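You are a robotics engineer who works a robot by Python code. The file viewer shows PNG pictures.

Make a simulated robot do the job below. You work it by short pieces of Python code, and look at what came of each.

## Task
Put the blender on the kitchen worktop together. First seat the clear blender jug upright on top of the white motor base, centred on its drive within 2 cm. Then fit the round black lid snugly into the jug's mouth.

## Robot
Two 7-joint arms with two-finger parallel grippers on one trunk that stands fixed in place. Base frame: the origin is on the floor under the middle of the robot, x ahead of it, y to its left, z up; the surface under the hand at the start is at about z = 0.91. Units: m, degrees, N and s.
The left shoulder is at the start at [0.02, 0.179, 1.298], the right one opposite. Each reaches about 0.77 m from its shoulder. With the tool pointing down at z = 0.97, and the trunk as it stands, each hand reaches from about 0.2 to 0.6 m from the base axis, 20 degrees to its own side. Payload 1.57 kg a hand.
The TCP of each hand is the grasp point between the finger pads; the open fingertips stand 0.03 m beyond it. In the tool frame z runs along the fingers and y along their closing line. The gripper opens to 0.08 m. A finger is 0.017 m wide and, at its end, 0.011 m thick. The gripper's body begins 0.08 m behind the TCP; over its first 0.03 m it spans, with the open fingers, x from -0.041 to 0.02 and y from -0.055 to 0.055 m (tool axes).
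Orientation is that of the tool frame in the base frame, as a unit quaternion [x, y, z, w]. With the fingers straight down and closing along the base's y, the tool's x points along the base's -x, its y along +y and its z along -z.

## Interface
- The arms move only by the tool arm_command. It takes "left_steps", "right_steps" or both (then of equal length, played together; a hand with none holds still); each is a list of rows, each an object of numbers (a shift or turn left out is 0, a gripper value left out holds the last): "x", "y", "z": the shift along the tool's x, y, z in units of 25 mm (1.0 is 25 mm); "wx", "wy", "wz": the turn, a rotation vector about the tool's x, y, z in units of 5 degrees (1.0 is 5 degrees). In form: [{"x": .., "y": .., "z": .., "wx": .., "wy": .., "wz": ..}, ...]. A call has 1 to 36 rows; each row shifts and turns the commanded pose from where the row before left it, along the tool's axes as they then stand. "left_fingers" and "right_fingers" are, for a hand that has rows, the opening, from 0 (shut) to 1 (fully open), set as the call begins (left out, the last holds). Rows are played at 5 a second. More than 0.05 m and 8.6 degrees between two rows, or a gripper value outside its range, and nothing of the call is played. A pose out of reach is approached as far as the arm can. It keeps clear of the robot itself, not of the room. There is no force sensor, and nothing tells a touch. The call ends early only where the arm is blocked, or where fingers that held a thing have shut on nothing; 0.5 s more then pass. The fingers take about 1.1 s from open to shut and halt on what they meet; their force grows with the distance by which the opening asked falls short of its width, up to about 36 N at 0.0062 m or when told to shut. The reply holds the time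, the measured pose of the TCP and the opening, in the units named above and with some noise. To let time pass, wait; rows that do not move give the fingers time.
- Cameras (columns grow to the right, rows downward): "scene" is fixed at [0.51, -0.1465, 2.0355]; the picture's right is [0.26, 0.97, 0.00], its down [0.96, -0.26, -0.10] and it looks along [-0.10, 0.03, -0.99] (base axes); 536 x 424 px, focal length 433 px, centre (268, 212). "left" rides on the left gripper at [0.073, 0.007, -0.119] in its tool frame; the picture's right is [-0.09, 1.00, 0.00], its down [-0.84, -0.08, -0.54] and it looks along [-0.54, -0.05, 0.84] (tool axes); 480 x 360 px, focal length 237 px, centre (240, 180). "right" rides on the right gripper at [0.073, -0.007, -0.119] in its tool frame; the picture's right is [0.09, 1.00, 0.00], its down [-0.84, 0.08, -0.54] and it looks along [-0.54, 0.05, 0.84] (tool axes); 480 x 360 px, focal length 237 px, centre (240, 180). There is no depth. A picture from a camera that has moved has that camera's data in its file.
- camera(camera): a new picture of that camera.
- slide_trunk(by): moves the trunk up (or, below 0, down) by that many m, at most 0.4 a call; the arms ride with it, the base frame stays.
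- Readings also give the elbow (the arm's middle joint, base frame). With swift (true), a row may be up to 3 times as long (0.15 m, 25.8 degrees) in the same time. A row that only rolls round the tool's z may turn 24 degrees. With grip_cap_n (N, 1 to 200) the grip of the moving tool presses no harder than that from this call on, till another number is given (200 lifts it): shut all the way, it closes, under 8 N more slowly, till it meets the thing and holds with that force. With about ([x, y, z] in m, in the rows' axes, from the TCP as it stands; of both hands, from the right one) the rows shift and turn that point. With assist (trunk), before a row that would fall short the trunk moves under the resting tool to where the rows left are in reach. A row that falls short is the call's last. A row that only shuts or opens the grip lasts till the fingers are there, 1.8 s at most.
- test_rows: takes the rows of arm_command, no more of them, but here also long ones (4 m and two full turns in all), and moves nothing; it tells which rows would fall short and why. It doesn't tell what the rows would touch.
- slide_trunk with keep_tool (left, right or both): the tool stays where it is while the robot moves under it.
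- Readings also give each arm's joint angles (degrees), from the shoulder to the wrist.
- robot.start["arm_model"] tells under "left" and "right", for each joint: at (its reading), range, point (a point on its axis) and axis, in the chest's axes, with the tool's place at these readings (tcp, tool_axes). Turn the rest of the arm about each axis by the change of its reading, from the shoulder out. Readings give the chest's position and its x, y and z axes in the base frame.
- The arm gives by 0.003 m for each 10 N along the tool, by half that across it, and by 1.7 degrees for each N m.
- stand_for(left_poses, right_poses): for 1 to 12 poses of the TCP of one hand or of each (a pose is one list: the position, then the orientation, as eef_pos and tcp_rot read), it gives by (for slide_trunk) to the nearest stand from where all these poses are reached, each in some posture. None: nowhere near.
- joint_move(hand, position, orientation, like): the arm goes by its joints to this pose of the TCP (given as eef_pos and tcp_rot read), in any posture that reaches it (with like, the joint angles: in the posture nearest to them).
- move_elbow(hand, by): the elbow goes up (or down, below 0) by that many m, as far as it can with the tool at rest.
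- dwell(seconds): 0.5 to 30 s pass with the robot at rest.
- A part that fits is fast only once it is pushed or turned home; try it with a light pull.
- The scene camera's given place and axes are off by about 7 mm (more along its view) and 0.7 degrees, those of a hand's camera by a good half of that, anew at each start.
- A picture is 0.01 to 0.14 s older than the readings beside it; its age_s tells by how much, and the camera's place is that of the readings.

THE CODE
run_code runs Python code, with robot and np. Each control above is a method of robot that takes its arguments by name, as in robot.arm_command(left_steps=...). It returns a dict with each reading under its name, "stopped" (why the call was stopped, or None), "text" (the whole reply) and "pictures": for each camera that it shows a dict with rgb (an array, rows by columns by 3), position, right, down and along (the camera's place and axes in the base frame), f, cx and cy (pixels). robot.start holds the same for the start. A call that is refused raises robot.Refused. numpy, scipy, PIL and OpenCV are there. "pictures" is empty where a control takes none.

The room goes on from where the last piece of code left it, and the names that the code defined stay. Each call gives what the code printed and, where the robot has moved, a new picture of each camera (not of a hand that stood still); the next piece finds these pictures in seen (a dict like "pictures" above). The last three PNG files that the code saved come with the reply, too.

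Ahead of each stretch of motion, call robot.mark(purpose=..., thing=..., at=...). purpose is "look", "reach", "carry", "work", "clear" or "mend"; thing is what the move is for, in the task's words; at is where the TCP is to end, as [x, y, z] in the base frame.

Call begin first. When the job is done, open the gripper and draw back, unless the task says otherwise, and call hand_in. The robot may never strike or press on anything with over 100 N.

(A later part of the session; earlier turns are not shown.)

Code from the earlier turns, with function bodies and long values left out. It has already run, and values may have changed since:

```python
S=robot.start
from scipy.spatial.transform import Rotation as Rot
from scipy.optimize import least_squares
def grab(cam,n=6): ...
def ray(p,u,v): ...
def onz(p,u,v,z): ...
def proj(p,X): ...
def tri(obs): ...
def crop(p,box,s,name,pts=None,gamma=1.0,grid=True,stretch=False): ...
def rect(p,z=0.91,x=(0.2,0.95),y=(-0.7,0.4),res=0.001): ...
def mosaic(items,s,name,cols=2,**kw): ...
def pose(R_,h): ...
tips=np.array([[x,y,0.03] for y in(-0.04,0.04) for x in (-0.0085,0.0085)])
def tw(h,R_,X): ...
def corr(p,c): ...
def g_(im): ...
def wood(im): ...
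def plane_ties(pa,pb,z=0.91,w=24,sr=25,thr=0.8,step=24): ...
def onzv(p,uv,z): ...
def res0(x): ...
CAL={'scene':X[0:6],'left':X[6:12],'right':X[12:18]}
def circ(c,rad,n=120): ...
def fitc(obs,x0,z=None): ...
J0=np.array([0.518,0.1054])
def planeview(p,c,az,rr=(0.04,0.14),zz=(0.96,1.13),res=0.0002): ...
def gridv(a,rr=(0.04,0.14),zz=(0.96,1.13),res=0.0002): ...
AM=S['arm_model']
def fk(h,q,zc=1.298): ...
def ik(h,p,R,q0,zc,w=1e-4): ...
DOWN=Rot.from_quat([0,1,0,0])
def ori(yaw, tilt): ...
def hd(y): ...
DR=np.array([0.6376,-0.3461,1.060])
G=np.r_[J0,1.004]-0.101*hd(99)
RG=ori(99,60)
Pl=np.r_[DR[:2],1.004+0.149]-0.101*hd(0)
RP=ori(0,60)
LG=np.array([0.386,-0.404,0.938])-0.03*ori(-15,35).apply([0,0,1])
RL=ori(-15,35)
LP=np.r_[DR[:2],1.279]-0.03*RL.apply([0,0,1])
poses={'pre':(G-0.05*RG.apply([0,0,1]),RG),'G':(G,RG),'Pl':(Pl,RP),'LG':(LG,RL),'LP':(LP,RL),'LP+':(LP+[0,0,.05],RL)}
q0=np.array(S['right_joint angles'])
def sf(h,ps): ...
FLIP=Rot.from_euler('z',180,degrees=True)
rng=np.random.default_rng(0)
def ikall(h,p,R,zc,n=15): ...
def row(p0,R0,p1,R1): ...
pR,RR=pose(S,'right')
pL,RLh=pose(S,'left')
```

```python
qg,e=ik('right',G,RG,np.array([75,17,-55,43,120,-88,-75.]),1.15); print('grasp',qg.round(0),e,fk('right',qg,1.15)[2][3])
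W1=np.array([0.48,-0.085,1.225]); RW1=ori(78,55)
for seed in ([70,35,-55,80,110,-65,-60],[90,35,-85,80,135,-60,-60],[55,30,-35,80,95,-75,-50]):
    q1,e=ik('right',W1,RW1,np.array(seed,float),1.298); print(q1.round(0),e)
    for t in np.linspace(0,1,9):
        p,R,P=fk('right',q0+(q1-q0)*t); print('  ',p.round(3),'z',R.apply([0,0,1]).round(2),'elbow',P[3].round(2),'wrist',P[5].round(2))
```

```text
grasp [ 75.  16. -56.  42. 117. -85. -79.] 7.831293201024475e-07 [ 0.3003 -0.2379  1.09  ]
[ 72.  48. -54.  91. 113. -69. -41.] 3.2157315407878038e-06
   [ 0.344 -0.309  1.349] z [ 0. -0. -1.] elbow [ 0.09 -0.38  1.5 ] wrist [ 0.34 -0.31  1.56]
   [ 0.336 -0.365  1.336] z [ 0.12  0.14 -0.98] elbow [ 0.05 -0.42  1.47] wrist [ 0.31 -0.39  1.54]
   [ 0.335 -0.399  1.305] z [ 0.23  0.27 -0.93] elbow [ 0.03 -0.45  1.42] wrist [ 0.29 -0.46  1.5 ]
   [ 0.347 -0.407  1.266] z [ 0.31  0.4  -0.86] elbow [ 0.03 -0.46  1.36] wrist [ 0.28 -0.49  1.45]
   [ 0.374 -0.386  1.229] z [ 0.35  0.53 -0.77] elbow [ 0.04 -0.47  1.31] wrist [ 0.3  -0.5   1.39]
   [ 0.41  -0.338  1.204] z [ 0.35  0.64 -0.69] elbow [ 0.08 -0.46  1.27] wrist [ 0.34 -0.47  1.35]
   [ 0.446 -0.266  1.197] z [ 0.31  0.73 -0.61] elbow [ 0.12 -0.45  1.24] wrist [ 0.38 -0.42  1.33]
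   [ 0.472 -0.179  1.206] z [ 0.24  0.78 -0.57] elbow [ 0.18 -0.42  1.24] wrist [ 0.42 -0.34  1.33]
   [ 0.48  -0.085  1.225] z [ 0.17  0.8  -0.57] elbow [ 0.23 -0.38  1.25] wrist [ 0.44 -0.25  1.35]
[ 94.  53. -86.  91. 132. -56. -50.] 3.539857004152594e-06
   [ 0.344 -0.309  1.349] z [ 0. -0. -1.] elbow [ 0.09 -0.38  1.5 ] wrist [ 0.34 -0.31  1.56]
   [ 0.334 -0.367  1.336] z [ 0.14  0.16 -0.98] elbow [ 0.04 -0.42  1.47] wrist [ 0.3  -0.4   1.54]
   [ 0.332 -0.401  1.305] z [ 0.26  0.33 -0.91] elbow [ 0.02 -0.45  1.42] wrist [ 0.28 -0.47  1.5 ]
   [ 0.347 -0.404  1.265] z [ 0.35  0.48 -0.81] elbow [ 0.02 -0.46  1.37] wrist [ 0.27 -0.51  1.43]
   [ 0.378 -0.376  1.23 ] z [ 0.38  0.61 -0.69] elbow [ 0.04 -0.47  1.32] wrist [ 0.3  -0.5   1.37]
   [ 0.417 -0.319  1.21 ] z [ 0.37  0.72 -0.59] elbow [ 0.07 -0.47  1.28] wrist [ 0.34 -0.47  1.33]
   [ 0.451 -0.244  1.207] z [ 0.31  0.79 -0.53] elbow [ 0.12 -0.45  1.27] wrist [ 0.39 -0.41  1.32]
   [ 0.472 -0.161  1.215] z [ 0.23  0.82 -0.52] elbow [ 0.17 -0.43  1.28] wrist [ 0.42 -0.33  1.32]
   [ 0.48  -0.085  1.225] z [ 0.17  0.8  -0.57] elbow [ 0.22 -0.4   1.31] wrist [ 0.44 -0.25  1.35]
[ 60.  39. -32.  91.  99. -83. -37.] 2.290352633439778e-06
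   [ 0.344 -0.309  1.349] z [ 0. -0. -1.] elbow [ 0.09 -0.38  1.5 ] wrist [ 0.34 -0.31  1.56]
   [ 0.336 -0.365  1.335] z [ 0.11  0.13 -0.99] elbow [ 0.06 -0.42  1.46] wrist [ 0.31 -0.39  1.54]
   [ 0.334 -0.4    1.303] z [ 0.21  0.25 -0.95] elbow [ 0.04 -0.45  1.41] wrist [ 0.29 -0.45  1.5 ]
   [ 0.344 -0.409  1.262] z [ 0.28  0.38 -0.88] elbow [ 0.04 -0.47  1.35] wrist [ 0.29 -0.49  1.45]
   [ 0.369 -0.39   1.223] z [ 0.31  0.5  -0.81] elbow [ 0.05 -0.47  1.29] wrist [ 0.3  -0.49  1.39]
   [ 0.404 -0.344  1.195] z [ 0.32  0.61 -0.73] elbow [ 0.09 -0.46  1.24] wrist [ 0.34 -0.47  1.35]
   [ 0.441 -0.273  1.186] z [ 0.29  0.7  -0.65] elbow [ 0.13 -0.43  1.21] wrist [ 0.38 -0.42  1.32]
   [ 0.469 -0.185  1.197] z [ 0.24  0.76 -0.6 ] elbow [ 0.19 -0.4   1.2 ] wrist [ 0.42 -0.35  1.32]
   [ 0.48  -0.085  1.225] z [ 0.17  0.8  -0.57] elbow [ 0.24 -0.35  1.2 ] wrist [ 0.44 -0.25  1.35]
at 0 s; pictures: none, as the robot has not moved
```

```python
def L(v): return [float(x) for x in v]
def show(o,h='right'):
    print('t',o['clock'],'stopped',o['stopped'],'pos',o[h+'_eef_pos'],'rot',o[h+'_tcp_rot'],'open',o[h+'_opening'],'q',o[h+'_joint angles'],'elbow',o[h+'_elbow'],'chest',o['chest position'])
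W1=np.array([0.485,-0.085,1.22]); RW1=ori(80,57)
q1,e=ik('right',W1,RW1,np.array([70,35,-55,80,110,-65,-60.]),1.298)
robot.mark(purpose='reach',thing='clear blender jug',at=L(G))
o=robot.joint_move(hand='right',position=L(W1),orientation=L(RW1.as_quat()),like=L(q1)); print(o['text'])
if not o['stopped'] and np.linalg.norm(pose(o,'right')[0]-W1)<0.01 and o['right_elbow'][2]>1.18:
    o=robot.slide_trunk(by=-0.15); print(o['text'])
```

```text
clock: 3.6
left_eef_pos: [0.3381, 0.0159, 1.3766]
left_tcp_rot: [0.0, 1.0, 0.0, 0.0]
left_opening: 0.0802
left_joint angles: [122.9, 17.5, -76.2, 82.2, 120.9, -115.2, 75.7]
left_elbow: [0.2585, 0.2404, 1.4575]
right_eef_pos: [0.4846, -0.0844, 1.2217]
right_tcp_rot: [-0.566, 0.671, 0.307, 0.366]
right_opening: 0.0799
right_joint angles: [69.2, 46.0, -50.5, 87.7, 113.8, -71.4, -45.4]
right_elbow: [0.2295, -0.3734, 1.237]
trunk travel left (down, up): [-0.351, 0.219]
chest position: [0.0004, 0.0006, 1.2971]
chest axes: [[1.0, 0.0001, 0.0], [-0.0001, 1.0, 0.0001], [0.0, -0.0001, 1.0]]
clock: 5.9
left_eef_pos: [0.3381, 0.0158, 1.2267]
left_tcp_rot: [0.001, 1.0, 0.0, 0.0]
left_opening: 0.0802
left_joint angles: [123.1, 17.4, -76.3, 81.9, 121.0, -115.2, 75.5]
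left_elbow: [0.2575, 0.2445, 1.3081]
right_eef_pos: [0.4852, -0.0853, 1.0712]
right_tcp_rot: [-0.564, 0.672, 0.308, 0.367]
right_opening: 0.0799
right_joint angles: [69.5, 46.0, -50.6, 87.5, 113.9, -71.5, -45.2]
right_elbow: [0.2291, -0.3726, 1.0885]
trunk travel left (down, up): [-0.201, 0.369]
chest position: [-0.0003, -0.0, 1.1483]
chest axes: [[1.0, 0.0, 0.0], [0.0, 1.0, 0.0], [0.0, 0.0, 1.0]]
at 6 s; pictures: scene, right, left
```

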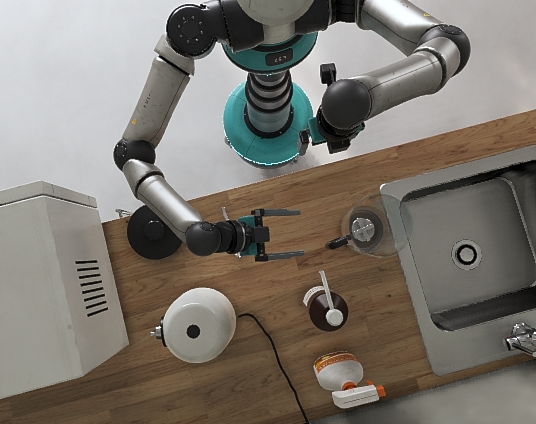

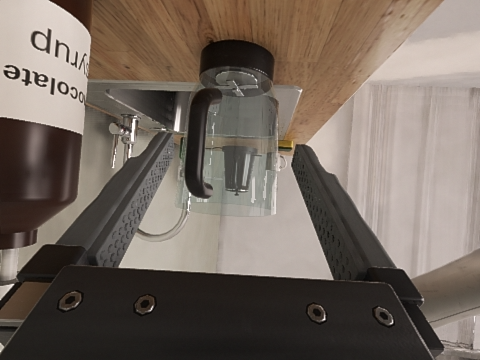

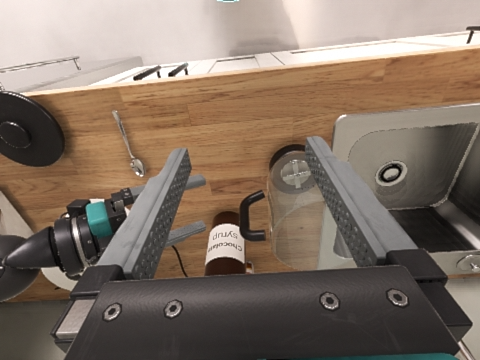

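```python
def look(n=5,cams=('scene','left','right')):
    raw={c:grab(c,n) for c in cams}; return raw,{c:corr(raw[c],CAL[c]) for c in cams}
P1,C1=look(); o1=o
def handle_pts(az,n=12):
    k=np.array([(0.068,0.985),(0.095,0.994),(0.104,1.001),(0.107,1.012),(0.107,1.068),(0.104,1.079),(0.095,1.085),(0.075,1.089)])
    k=np.concatenate([np.linspace(a,b,n) for a,b in zip(k[:-1],k[1:])])
    return np.outer(k[:,0],hd(az))+np.outer(k[:,1],[0,0,1])
JM=[(circ([*J0,1.1163],0.0683),(255,0,0)),(circ([*J0,0.911],0.05),(0,255,0)),(circ([*J0,0.9415],0.05),(0,255,255)),(handle_pts(-81)+[*J0,0],(255,255,0))]
crop(C1['right'],(160,30,310,230),6,'a.png',JM,gamma=0.7)
crop(C1['left'],(150,130,350,280),6,'b.png',JM+[(tw('right',o,tips),(255,0,0))],gamma=0.8)
from scipy.interpolate import CubicSpline,PchipInterpolator
from scipy.spatial.transform import RotationSpline,Slerp
def rows_from(ps):
    return [row(*a,*b) for a,b in zip(ps[:-1],ps[1:])]
def ease(n,a=0.5):
    t=np.linspace(0,1,n+1); return (1-a)*t+a*(3*t**2-2*t**3)
def path(keys,n,ts=None,a=0.7):
    P=np.array([k[0] for k in keys]); R=Rot.concatenate([k[1] for k in keys])
    if ts is None:
        ts=np.r_[0,np.cumsum(np.linalg.norm(np.diff(P,axis=0),axis=1)+1e-4)]
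    ts=np.array(ts)/ts[-1]
    cs=PchipInterpolator(ts,P); rs=Slerp(ts,R)
    return [(cs(t),rs(min(t,1))) for t in ease(n,a)]
cur=(W1-[0,0,0.15],RW1)
PRE=G-0.045*RG.apply([0,0,1])
ps=path([cur,(PRE,RG),(G,RG)],12)
print(robot.test_rows(right_steps=rows_from(ps))['text'])
```

```text
every row is in reach
at 6 s; pictures: scene, a.png, b.png
```

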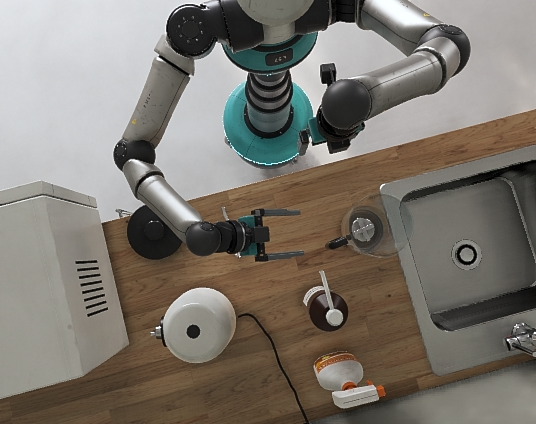

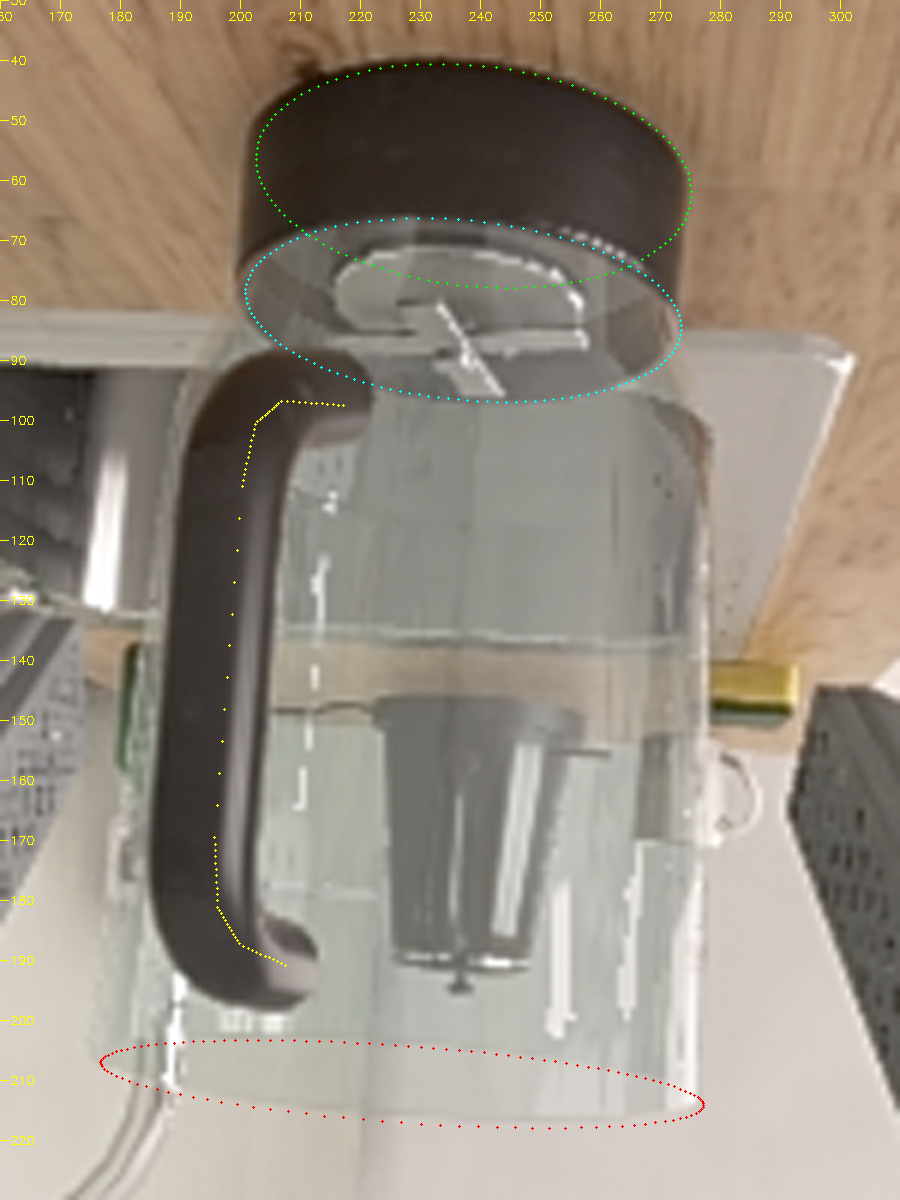

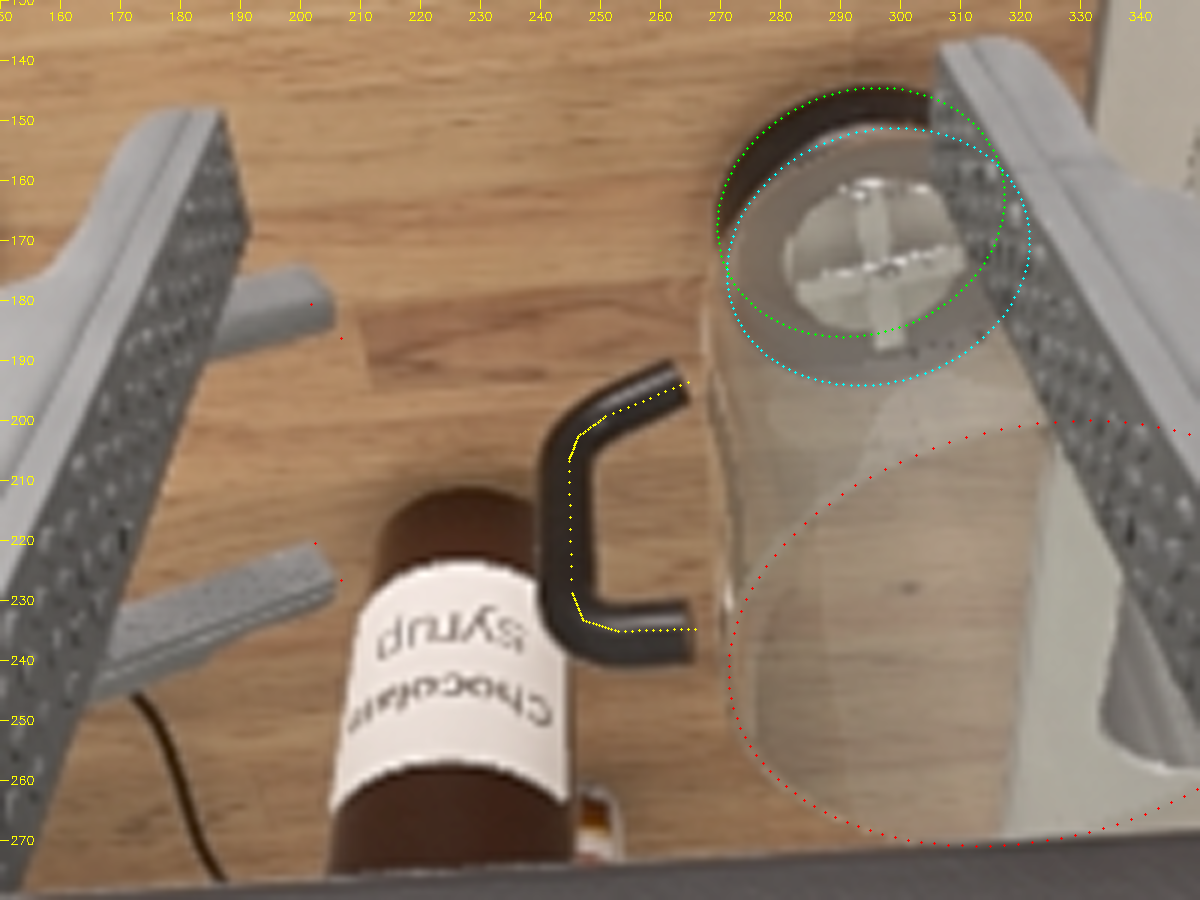

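```python
def bez(P,R0,R1,n,a=0.7,rt=1.0):
    from math import comb
    P=np.array(P); m=len(P)-1; rs=Slerp([0,1],Rot.concatenate([R0,R1]))
    return [(sum(comb(m,i)*t**i*(1-t)**(m-i)*P[i] for i in range(m+1)),rs(min(1,t/rt))) for t in ease(n,a)]
G=np.r_[J0,1.004]-0.101*hd(99)+[0.0004,0,0]
zg=RG.apply([0,0,1])
ps=bez([cur[0],G-0.075*zg,G-0.05*zg,G],RW1,RG,11,rt=0.7)
H=handle_pts(-81)+[*J0,0]
for p,R in ps:
    F=p+R.apply([[x,y,z] for x in(-.0085,.0085) for y in (-.035,-.026,.026,.035) for z in np.linspace(-0.04,0.03,8)])
    print(p.round(3),'gap',(np.linalg.norm(F[:,None]-H[None],axis=2).min()-0.0075).round(3),end=' | ')
t=robot.test_rows(right_steps=rows_from(ps))['text'];print(t)
if t.startswith('every'):
    robot.mark(purpose='reach',thing='clear blender jug',at=L(G))
    o=robot.arm_command(right_steps=rows_from(ps),right_fingers=0.65); show(o); cur=ps[-1]
    print(G,RG.as_quat())
```

```text
[ 0.485 -0.085  1.07 ] gap 0.055 | [ 0.492 -0.082  1.066] gap 0.05 | [ 0.503 -0.076  1.061] gap 0.042 | [ 0.515 -0.069  1.054] gap 0.034 | [ 0.525 -0.06   1.047] gap 0.027 | [ 0.532 -0.051  1.039] gap 0.022 | [ 0.536 -0.041  1.032] gap 0.018 | [ 0.538 -0.03   1.025] gap 0.017 | [ 0.537 -0.019  1.018] gap 0.019 | [ 0.536 -0.008  1.012] gap 0.018 | [0.535 0.    1.007] gap 0.018 | [0.534 0.006 1.004] gap 0.018 | every row is in reach
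t 8.6 stopped None pos [0.5337, 0.0067, 1.0051] rot [0.659, -0.561, -0.382, -0.325] open 0.0522 q [74.2, 15.3, -52.9, 41.0, 114.3, -86.6, -78.4] elbow [0.3007, -0.2372, 1.0862] chest [-0.0003, -0.0, 1.1482]
[0.5342 0.0056 1.004 ] [-0.6585  0.5624  0.3802  0.3247]
at 9 s; pictures: scene, right
```

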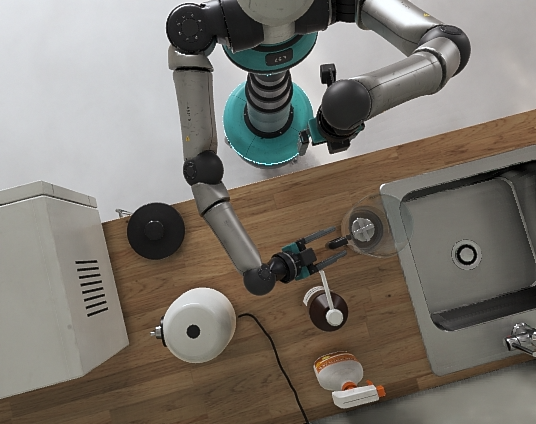

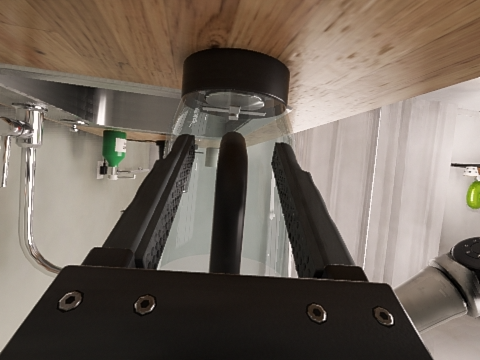

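```python
P2,C2=look(); o2=o
crop(C2['right'],(160,30,320,200),6,'a.png',JM,gamma=0.6)
crop(C2['left'],(190,150,330,270),8,'b.png',JM,gamma=0.8)
```

```text
at 9 s; pictures: a.png, b.png
```

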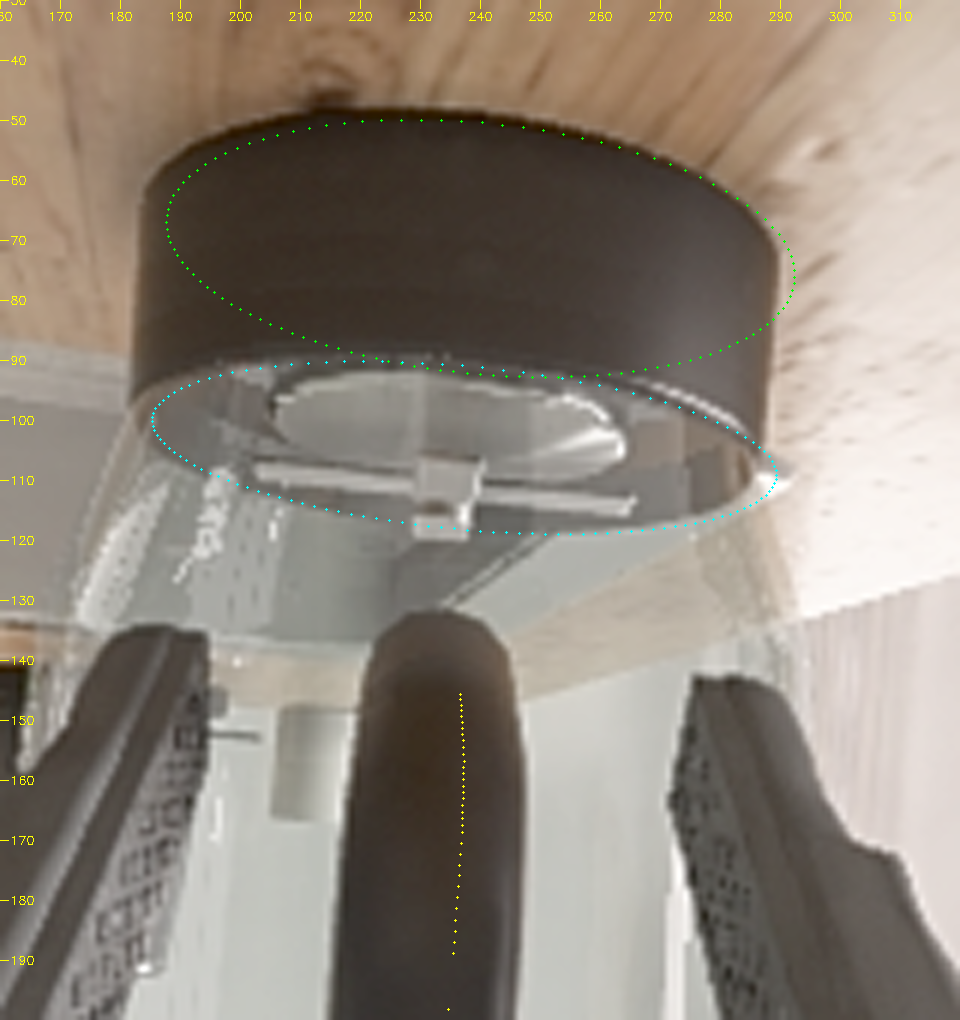

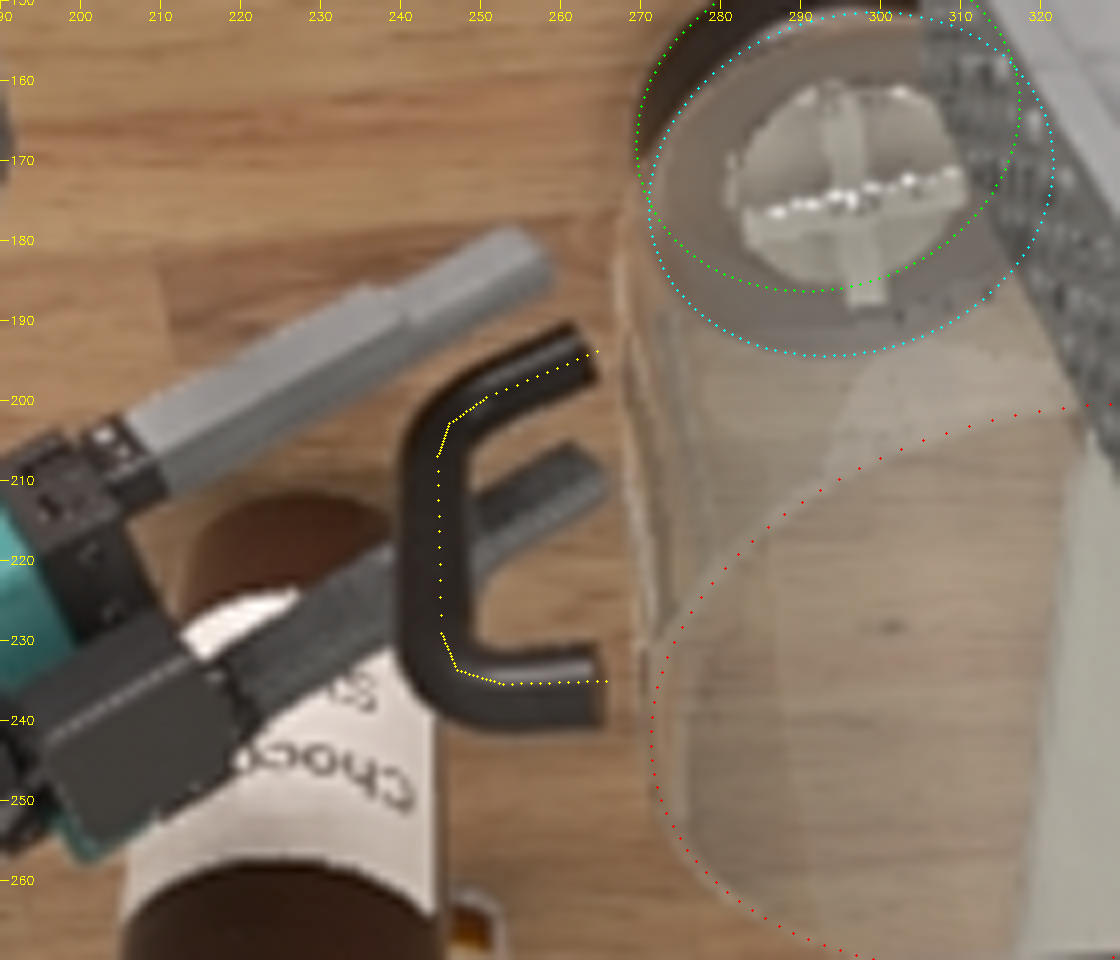

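```python
o=robot.arm_command(right_steps=[{}],right_fingers=0); show(o)
P3,C3=look(3); o3=o
if 0.009<o['right_opening']<0.022:
    def jugpose(x,y,dz,yaw): return (np.array([x,y,1.004+dz])-0.101*hd(yaw),ori(yaw,60))
    A=jugpose(0.508,0.100,0.025,95)
    robot.mark(purpose='carry',thing='clear blender jug',at=L(Pl))
    ps=bez([cur[0],cur[0]+[0,0,0.022],A[0]],RG,RG,6)
    rs=Slerp([0,1],Rot.concatenate([RG,A[1]])); ps=[(p,rs(t**2)) for (p,_),t in zip(ps,ease(6,0.7).clip(0,1))]
    o=robot.arm_command(right_steps=rows_from(ps)); show(o); cur=ps[-1]; print(cur[0],np.degrees((cur[1].inv()*pose(o,'right')[1]).as_rotvec()))
    P4,C4=look(3); o4=o
    mosaic([(C['right'],(165,25,305,165)) for C in (C2,C3,C4)],4,'a.png',cols=3,gamma=0.6)
    crop(C4['left'],(190,130,340,280),6,'b.png',gamma=0.8)
```

```text
t 9.3 stopped None pos [0.5344, 0.0043, 1.0028] rot [0.658, -0.562, -0.38, -0.327] open 0.0179 q [74.1, 15.6, -52.8, 41.4, 114.2, -86.4, -78.3] elbow [0.3015, -0.2364, 1.0857] chest [-0.0002, -0.0, 1.1482]
t 11.8 stopped None pos [0.5187, -0.0013, 1.0287] rot [0.637, -0.586, -0.368, -0.338] open 0.0174 q [72.0, 24.2, -53.6, 59.9, 115.3, -79.8, -65.9] elbow [0.2867, -0.2801, 1.0794] chest [0.0001, 0.0001, 1.1487]
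[ 0.5168 -0.0006  1.029 ] [0.1549 0.0053 0.1348]
at 12 s; pictures: scene, right, a.png, b.png
```

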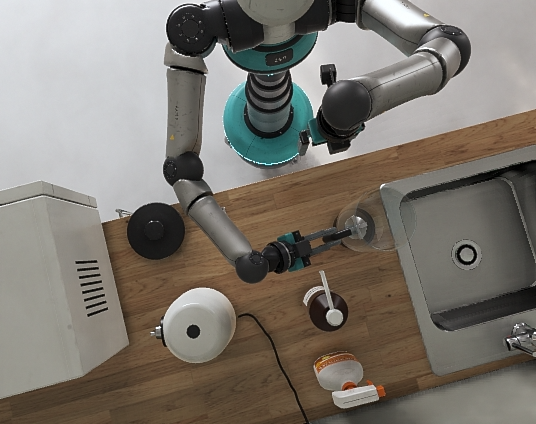

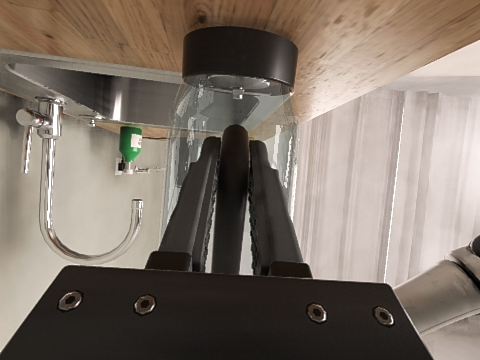

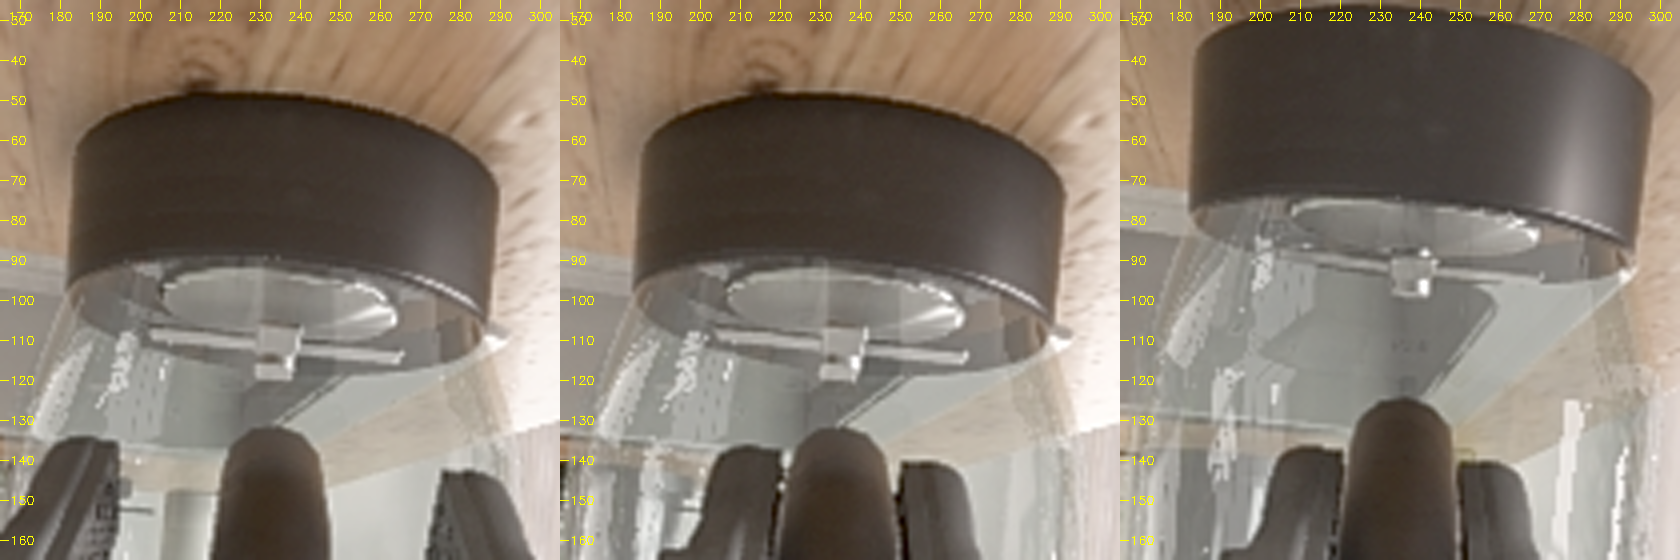

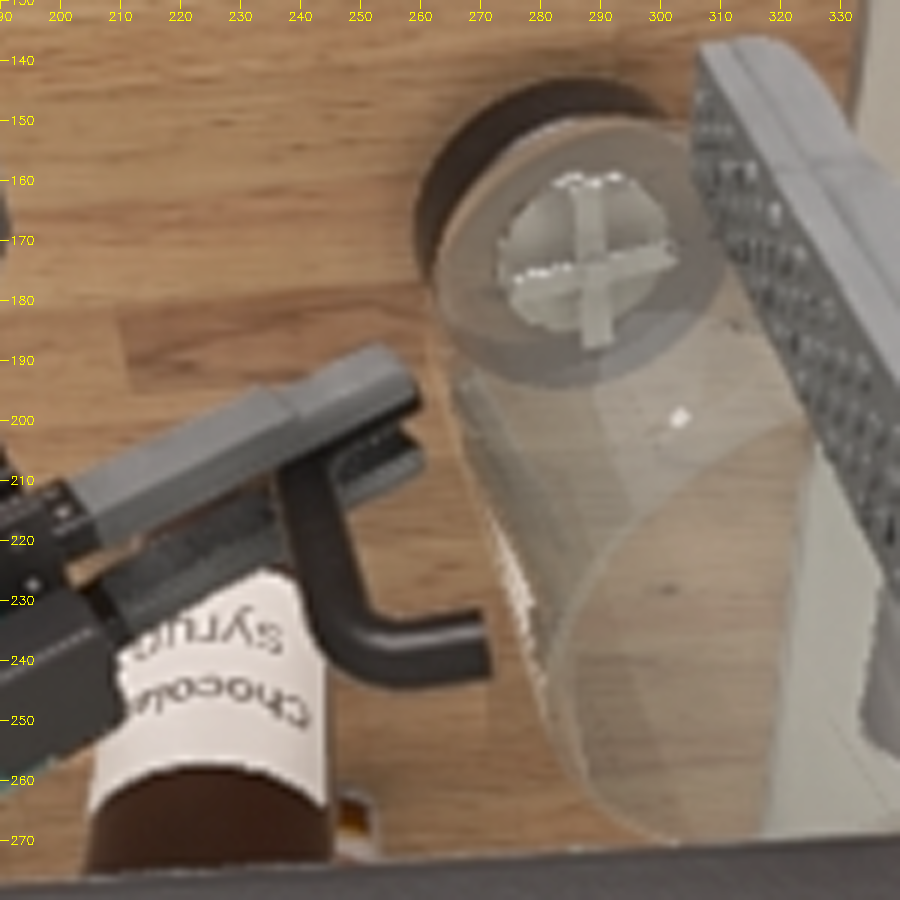

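```python
def jugmodel(T):
    c,R=T  # c: centre of the foot's underside, R: jug axes (x from handle to centre)
    f=lambda P:c+R.apply(P)
    return [(f(circ([0,0,0.2055],0.0683)),(255,0,0)),(f(circ([0,0,0],0.05)),(0,255,0)),(f(circ([0,0,0.0305],0.05)),(0,255,255)),(f(handle_pts(180)-[0,0,0.911]),(255,255,0))]
P5,C5=look(5)
def pivoted(th,yaw=95,c=np.array([0.508,0.100,0.936]),piv=np.array([-0.107,0,0.096])):
    R0=Rot.from_euler('z',yaw,degrees=True); R=R0*Rot.from_euler('y',th,degrees=True)
    return c+R0.apply(piv)-R.apply(piv),R
for th in (0,4,6,7,8,9,10):
    Tj=pivoted(th); M=jugmodel(Tj); print(th,'lowest',M[1][0][:,2].min().round(4),'foot top v',proj(C5['right'],M[1][0])[:,1].min().round(1),'hub',proj(C5['right'],Tj[0]+Tj[1].apply([0,0,0.036])))
M=jugmodel(pivoted(9))
crop(C5['right'],(160,10,320,170),6,'a.png',M,gamma=0.6)
crop(C5['left'],(190,130,340,280),6,'b.png',M,gamma=0.8)
crop(C5['scene'],(310,180,430,280),8,'c.png',M,gamma=0.8)
```

```text
0 lowest 0.936 foot top v 52.0 hub [[237.9537 114.2059]]
4 lowest 0.9253 foot top v 42.3 hub [[238.7353 105.5841]]
6 lowest 0.9201 foot top v 37.3 hub [[239.1378 101.2094]]
7 lowest 0.9176 foot top v 34.8 hub [[239.3422  99.0048]]
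8 lowest 0.9151 foot top v 32.3 hub [[239.5488  96.7882]]
9 lowest 0.9126 foot top v 29.7 hub [[239.7575  94.5592]]
10 lowest 0.9102 foot top v 27.2 hub [[239.9685  92.3174]]
at 12 s; pictures: a.png, b.png, c.png
```

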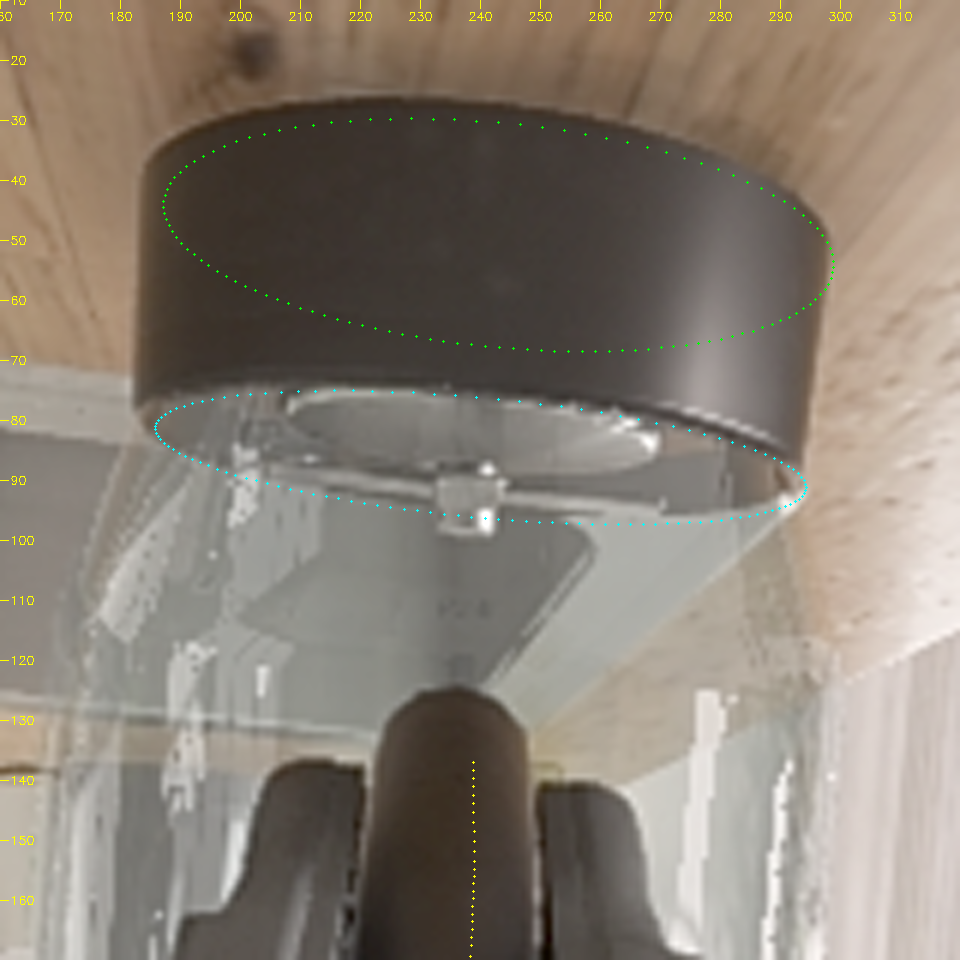

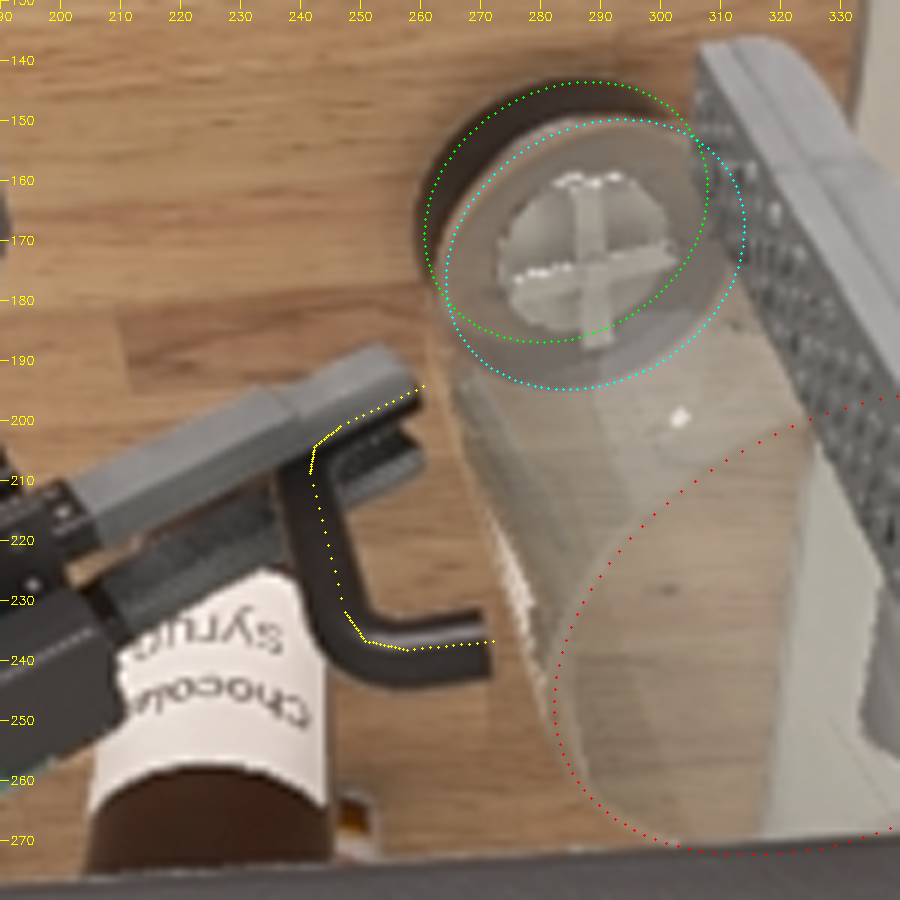

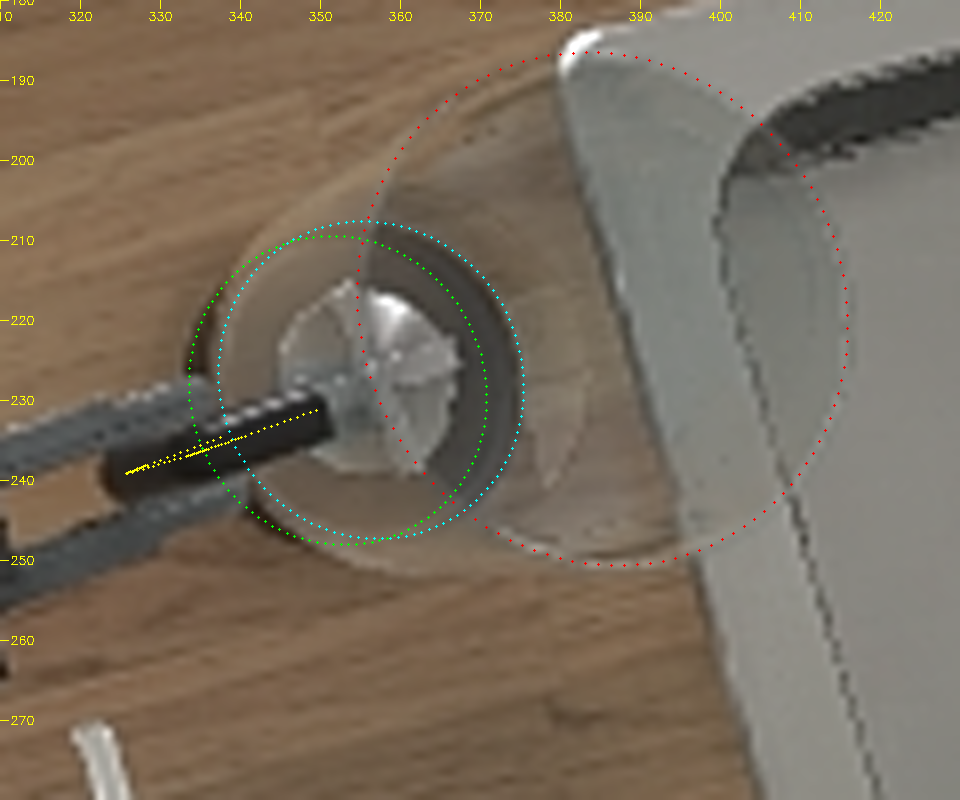

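```python
B=(cur[0]-0.018*hd(95)+[0,0,-0.0248],cur[1])
robot.mark(purpose='mend',thing='clear blender jug',at=L(B[0]))
ps=bez([cur[0],(cur[0]+B[0])/2-0.001*hd(95)+[0,0,0.0008],B[0]],cur[1],B[1],6)
o=robot.arm_command(right_steps=rows_from(ps)); show(o); cur=ps[-1]; print(cur[0])
P6,C6=look(5); o6=o
J1=(cur[0]+0.101*hd(95))[:2]+[0.0003,0]
M=jugmodel((np.r_[J1,0.911],Rot.from_euler('z',95,degrees=True)))+[(circ([*J1,0.993],0.0615),(255,0,255))]
crop(C6['right'],(150,30,320,190),6,'a.png',M,gamma=0.6)
crop(C6['left'],(190,130,340,280),7,'b.png',M,gamma=0.8)
crop(C1['right'],(160,60,310,160),9,'c.png',[(circ([*J0,0.993],0.0615),(255,0,255))],gamma=1.2)
```

```text
t 13.5 stopped None pos [0.5184, -0.0196, 1.0071] rot [0.631, -0.58, -0.379, -0.348] open 0.0181 q [68.5, 25.5, -51.9, 58.1, 116.5, -80.5, -70.9] elbow [0.2801, -0.2859, 1.0642] chest [-0.0004, -0.0004, 1.1487]
[ 0.5184 -0.0185  1.0042]
at 13 s; pictures: scene, right, a.png, b.png, c.png
```

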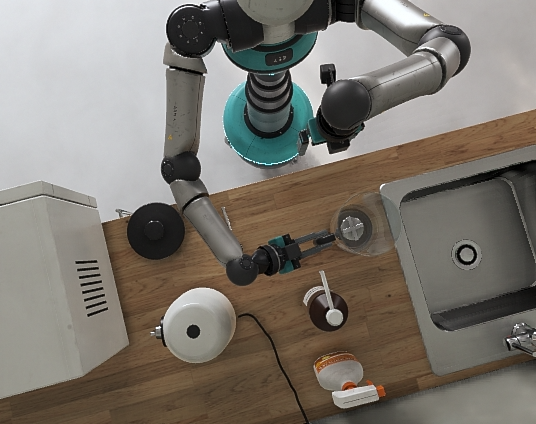

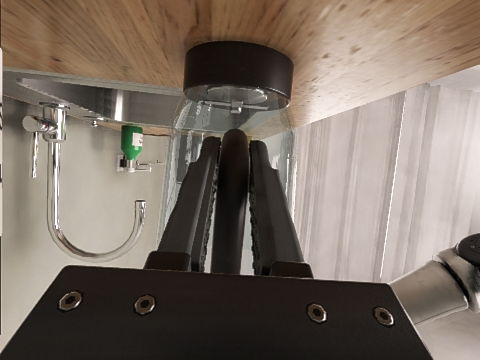

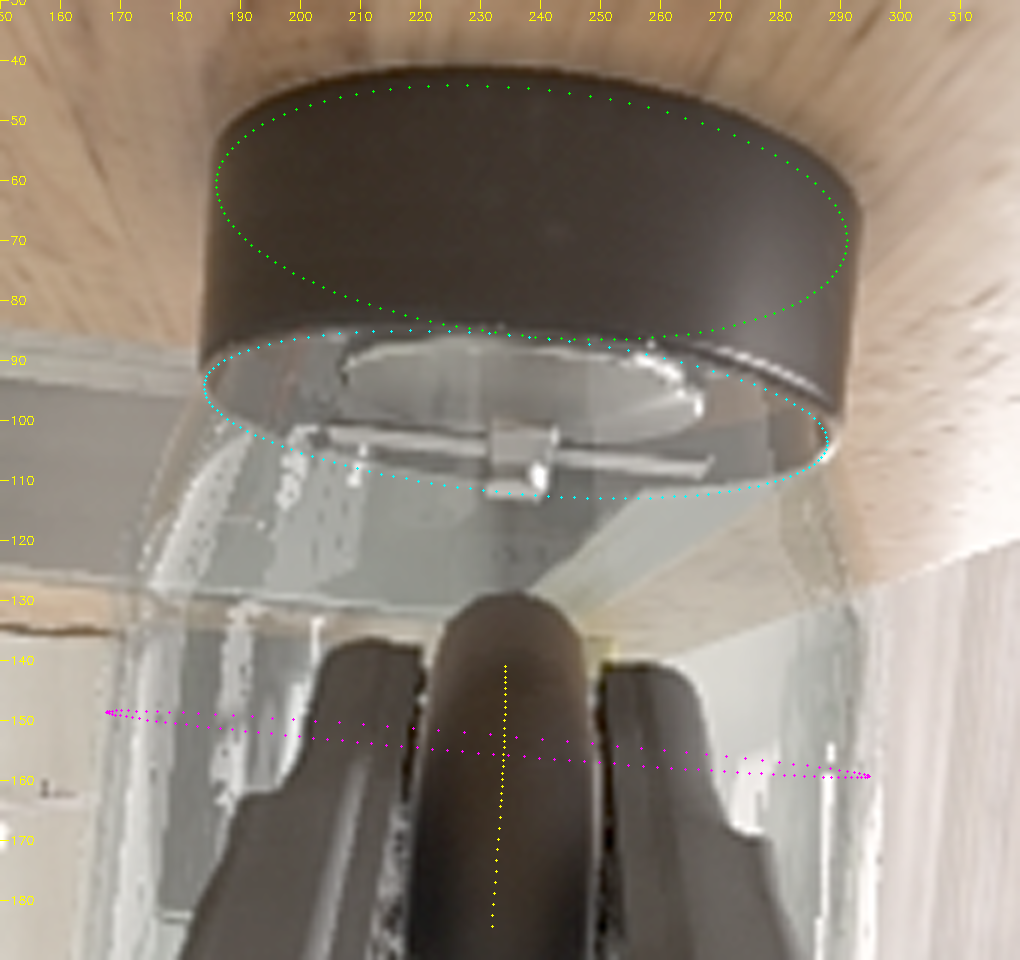

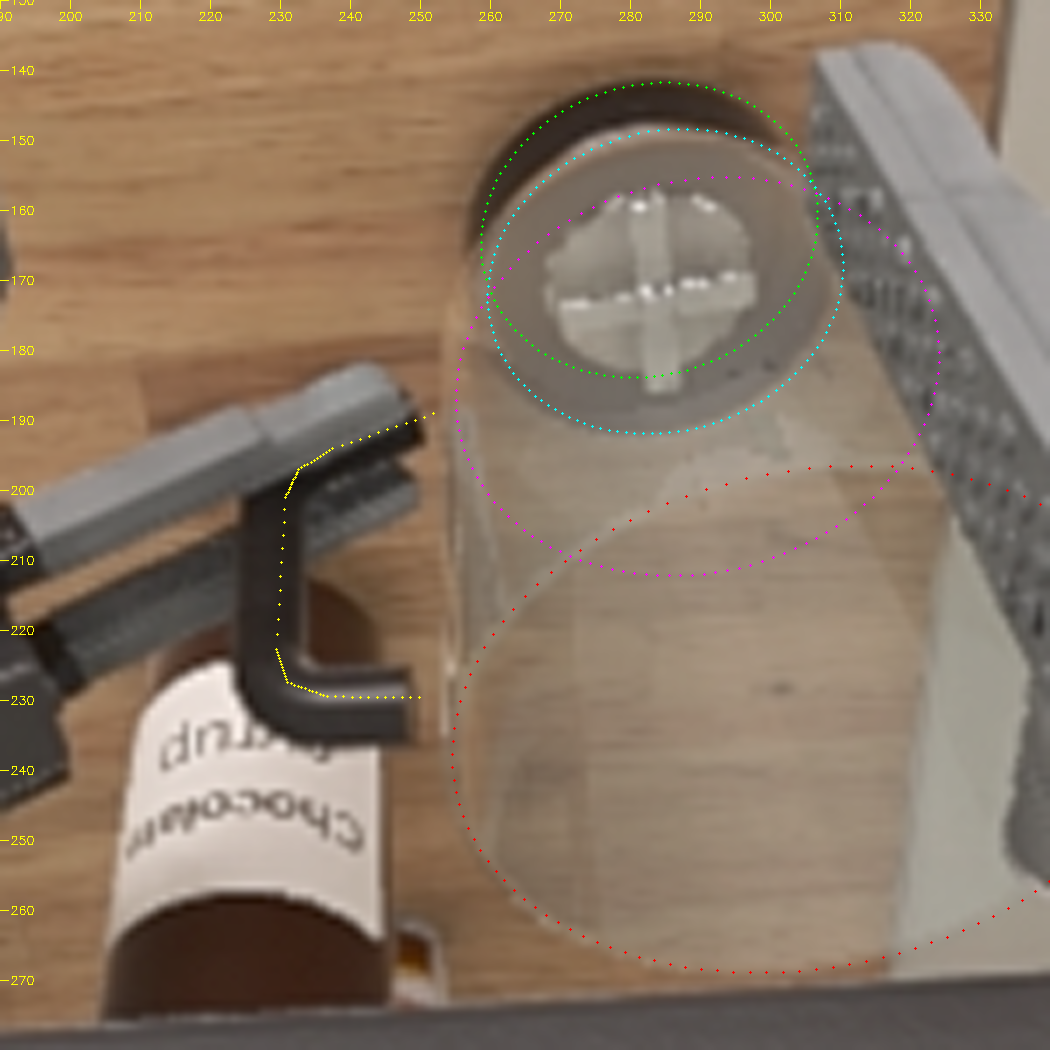

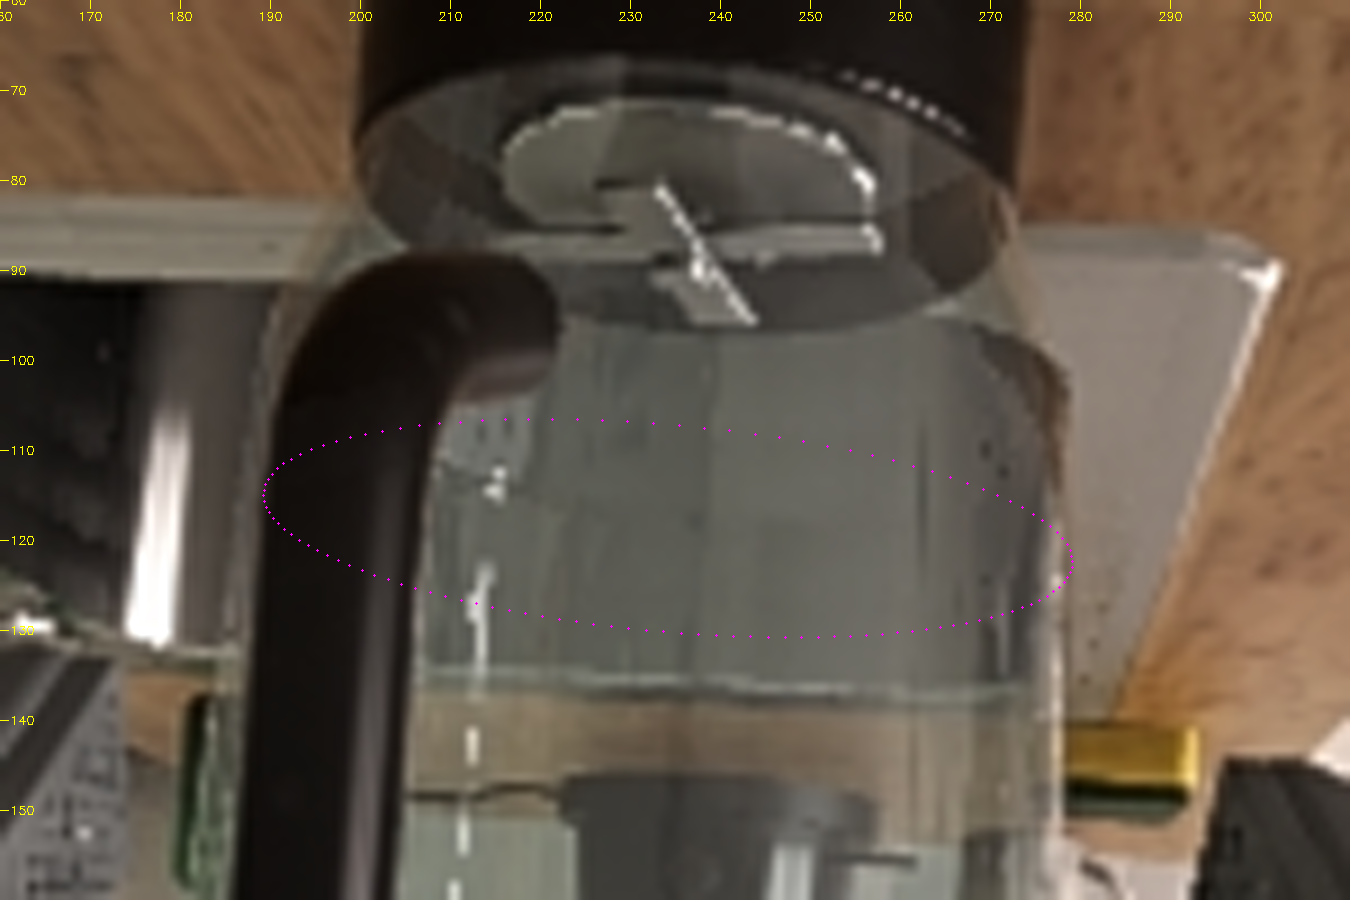

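```python
J1=(cur[0]+0.101*hd(95))[:2]
RG2=ori(95,42)
corner=np.r_[J1,0.994]-0.0628*hd(95)
G2=corner-RG2.apply([-0.0085,0,0.03])
c0=cur[0]+cur[1].apply([-0.0085,0,0.03])
rs=Slerp([0,1],Rot.concatenate([cur[1],RG2]))
ps=[(c0+(corner-c0)*t-rs(t).apply([-0.0085,0,0.03]),rs(t)) for t in ease(6,0.7).clip(0,1)]
t=robot.test_rows(right_steps=rows_from(ps))['text'];print(t)
if t.startswith('every'):
    robot.mark(purpose='mend',thing='clear blender jug',at=L(G2))
    o=robot.arm_command(right_steps=[{},{}]+rows_from(ps),right_fingers=0.34); show(o); cur=ps[-1]
    def err(o): 
        p,R=pose(o,'right'); print('cmd',cur[0],'dp mm',((p-cur[0])*1000).round(1),'drot',np.degrees((cur[1].inv()*R).as_rotvec()).round(2))
    err(o)
    P7,C7=look(5); o7=o
    tp2=np.array([[x,y,0.03] for y in(-0.014,0.014) for x in (-0.0085,0.0085)])
    crop(C7['right'],(150,60,320,220),6,'a.png',M,gamma=0.6)
    crop(C7['left'],(190,160,290,260),10,'b.png',M+[(tw('right',o,tp2),(255,0,0))],gamma=0.8)
```

```text
every row is in reach
t 16.3 stopped None pos [0.5186, -0.0068, 1.0104] rot [0.687, -0.632, -0.265, -0.243] open 0.0268 q [78.3, 22.2, -60.7, 60.9, 104.4, -84.2, -58.7] elbow [0.2955, -0.2678, 1.1054] chest [-0.0003, -0.0, 1.1487]
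cmd [ 0.5173 -0.0068  1.0106] dp mm [ 1.3 -0.  -0.2] drot [ 0.09 -0.13  0.19]
at 16 s; pictures: scene, right, a.png, b.png
```

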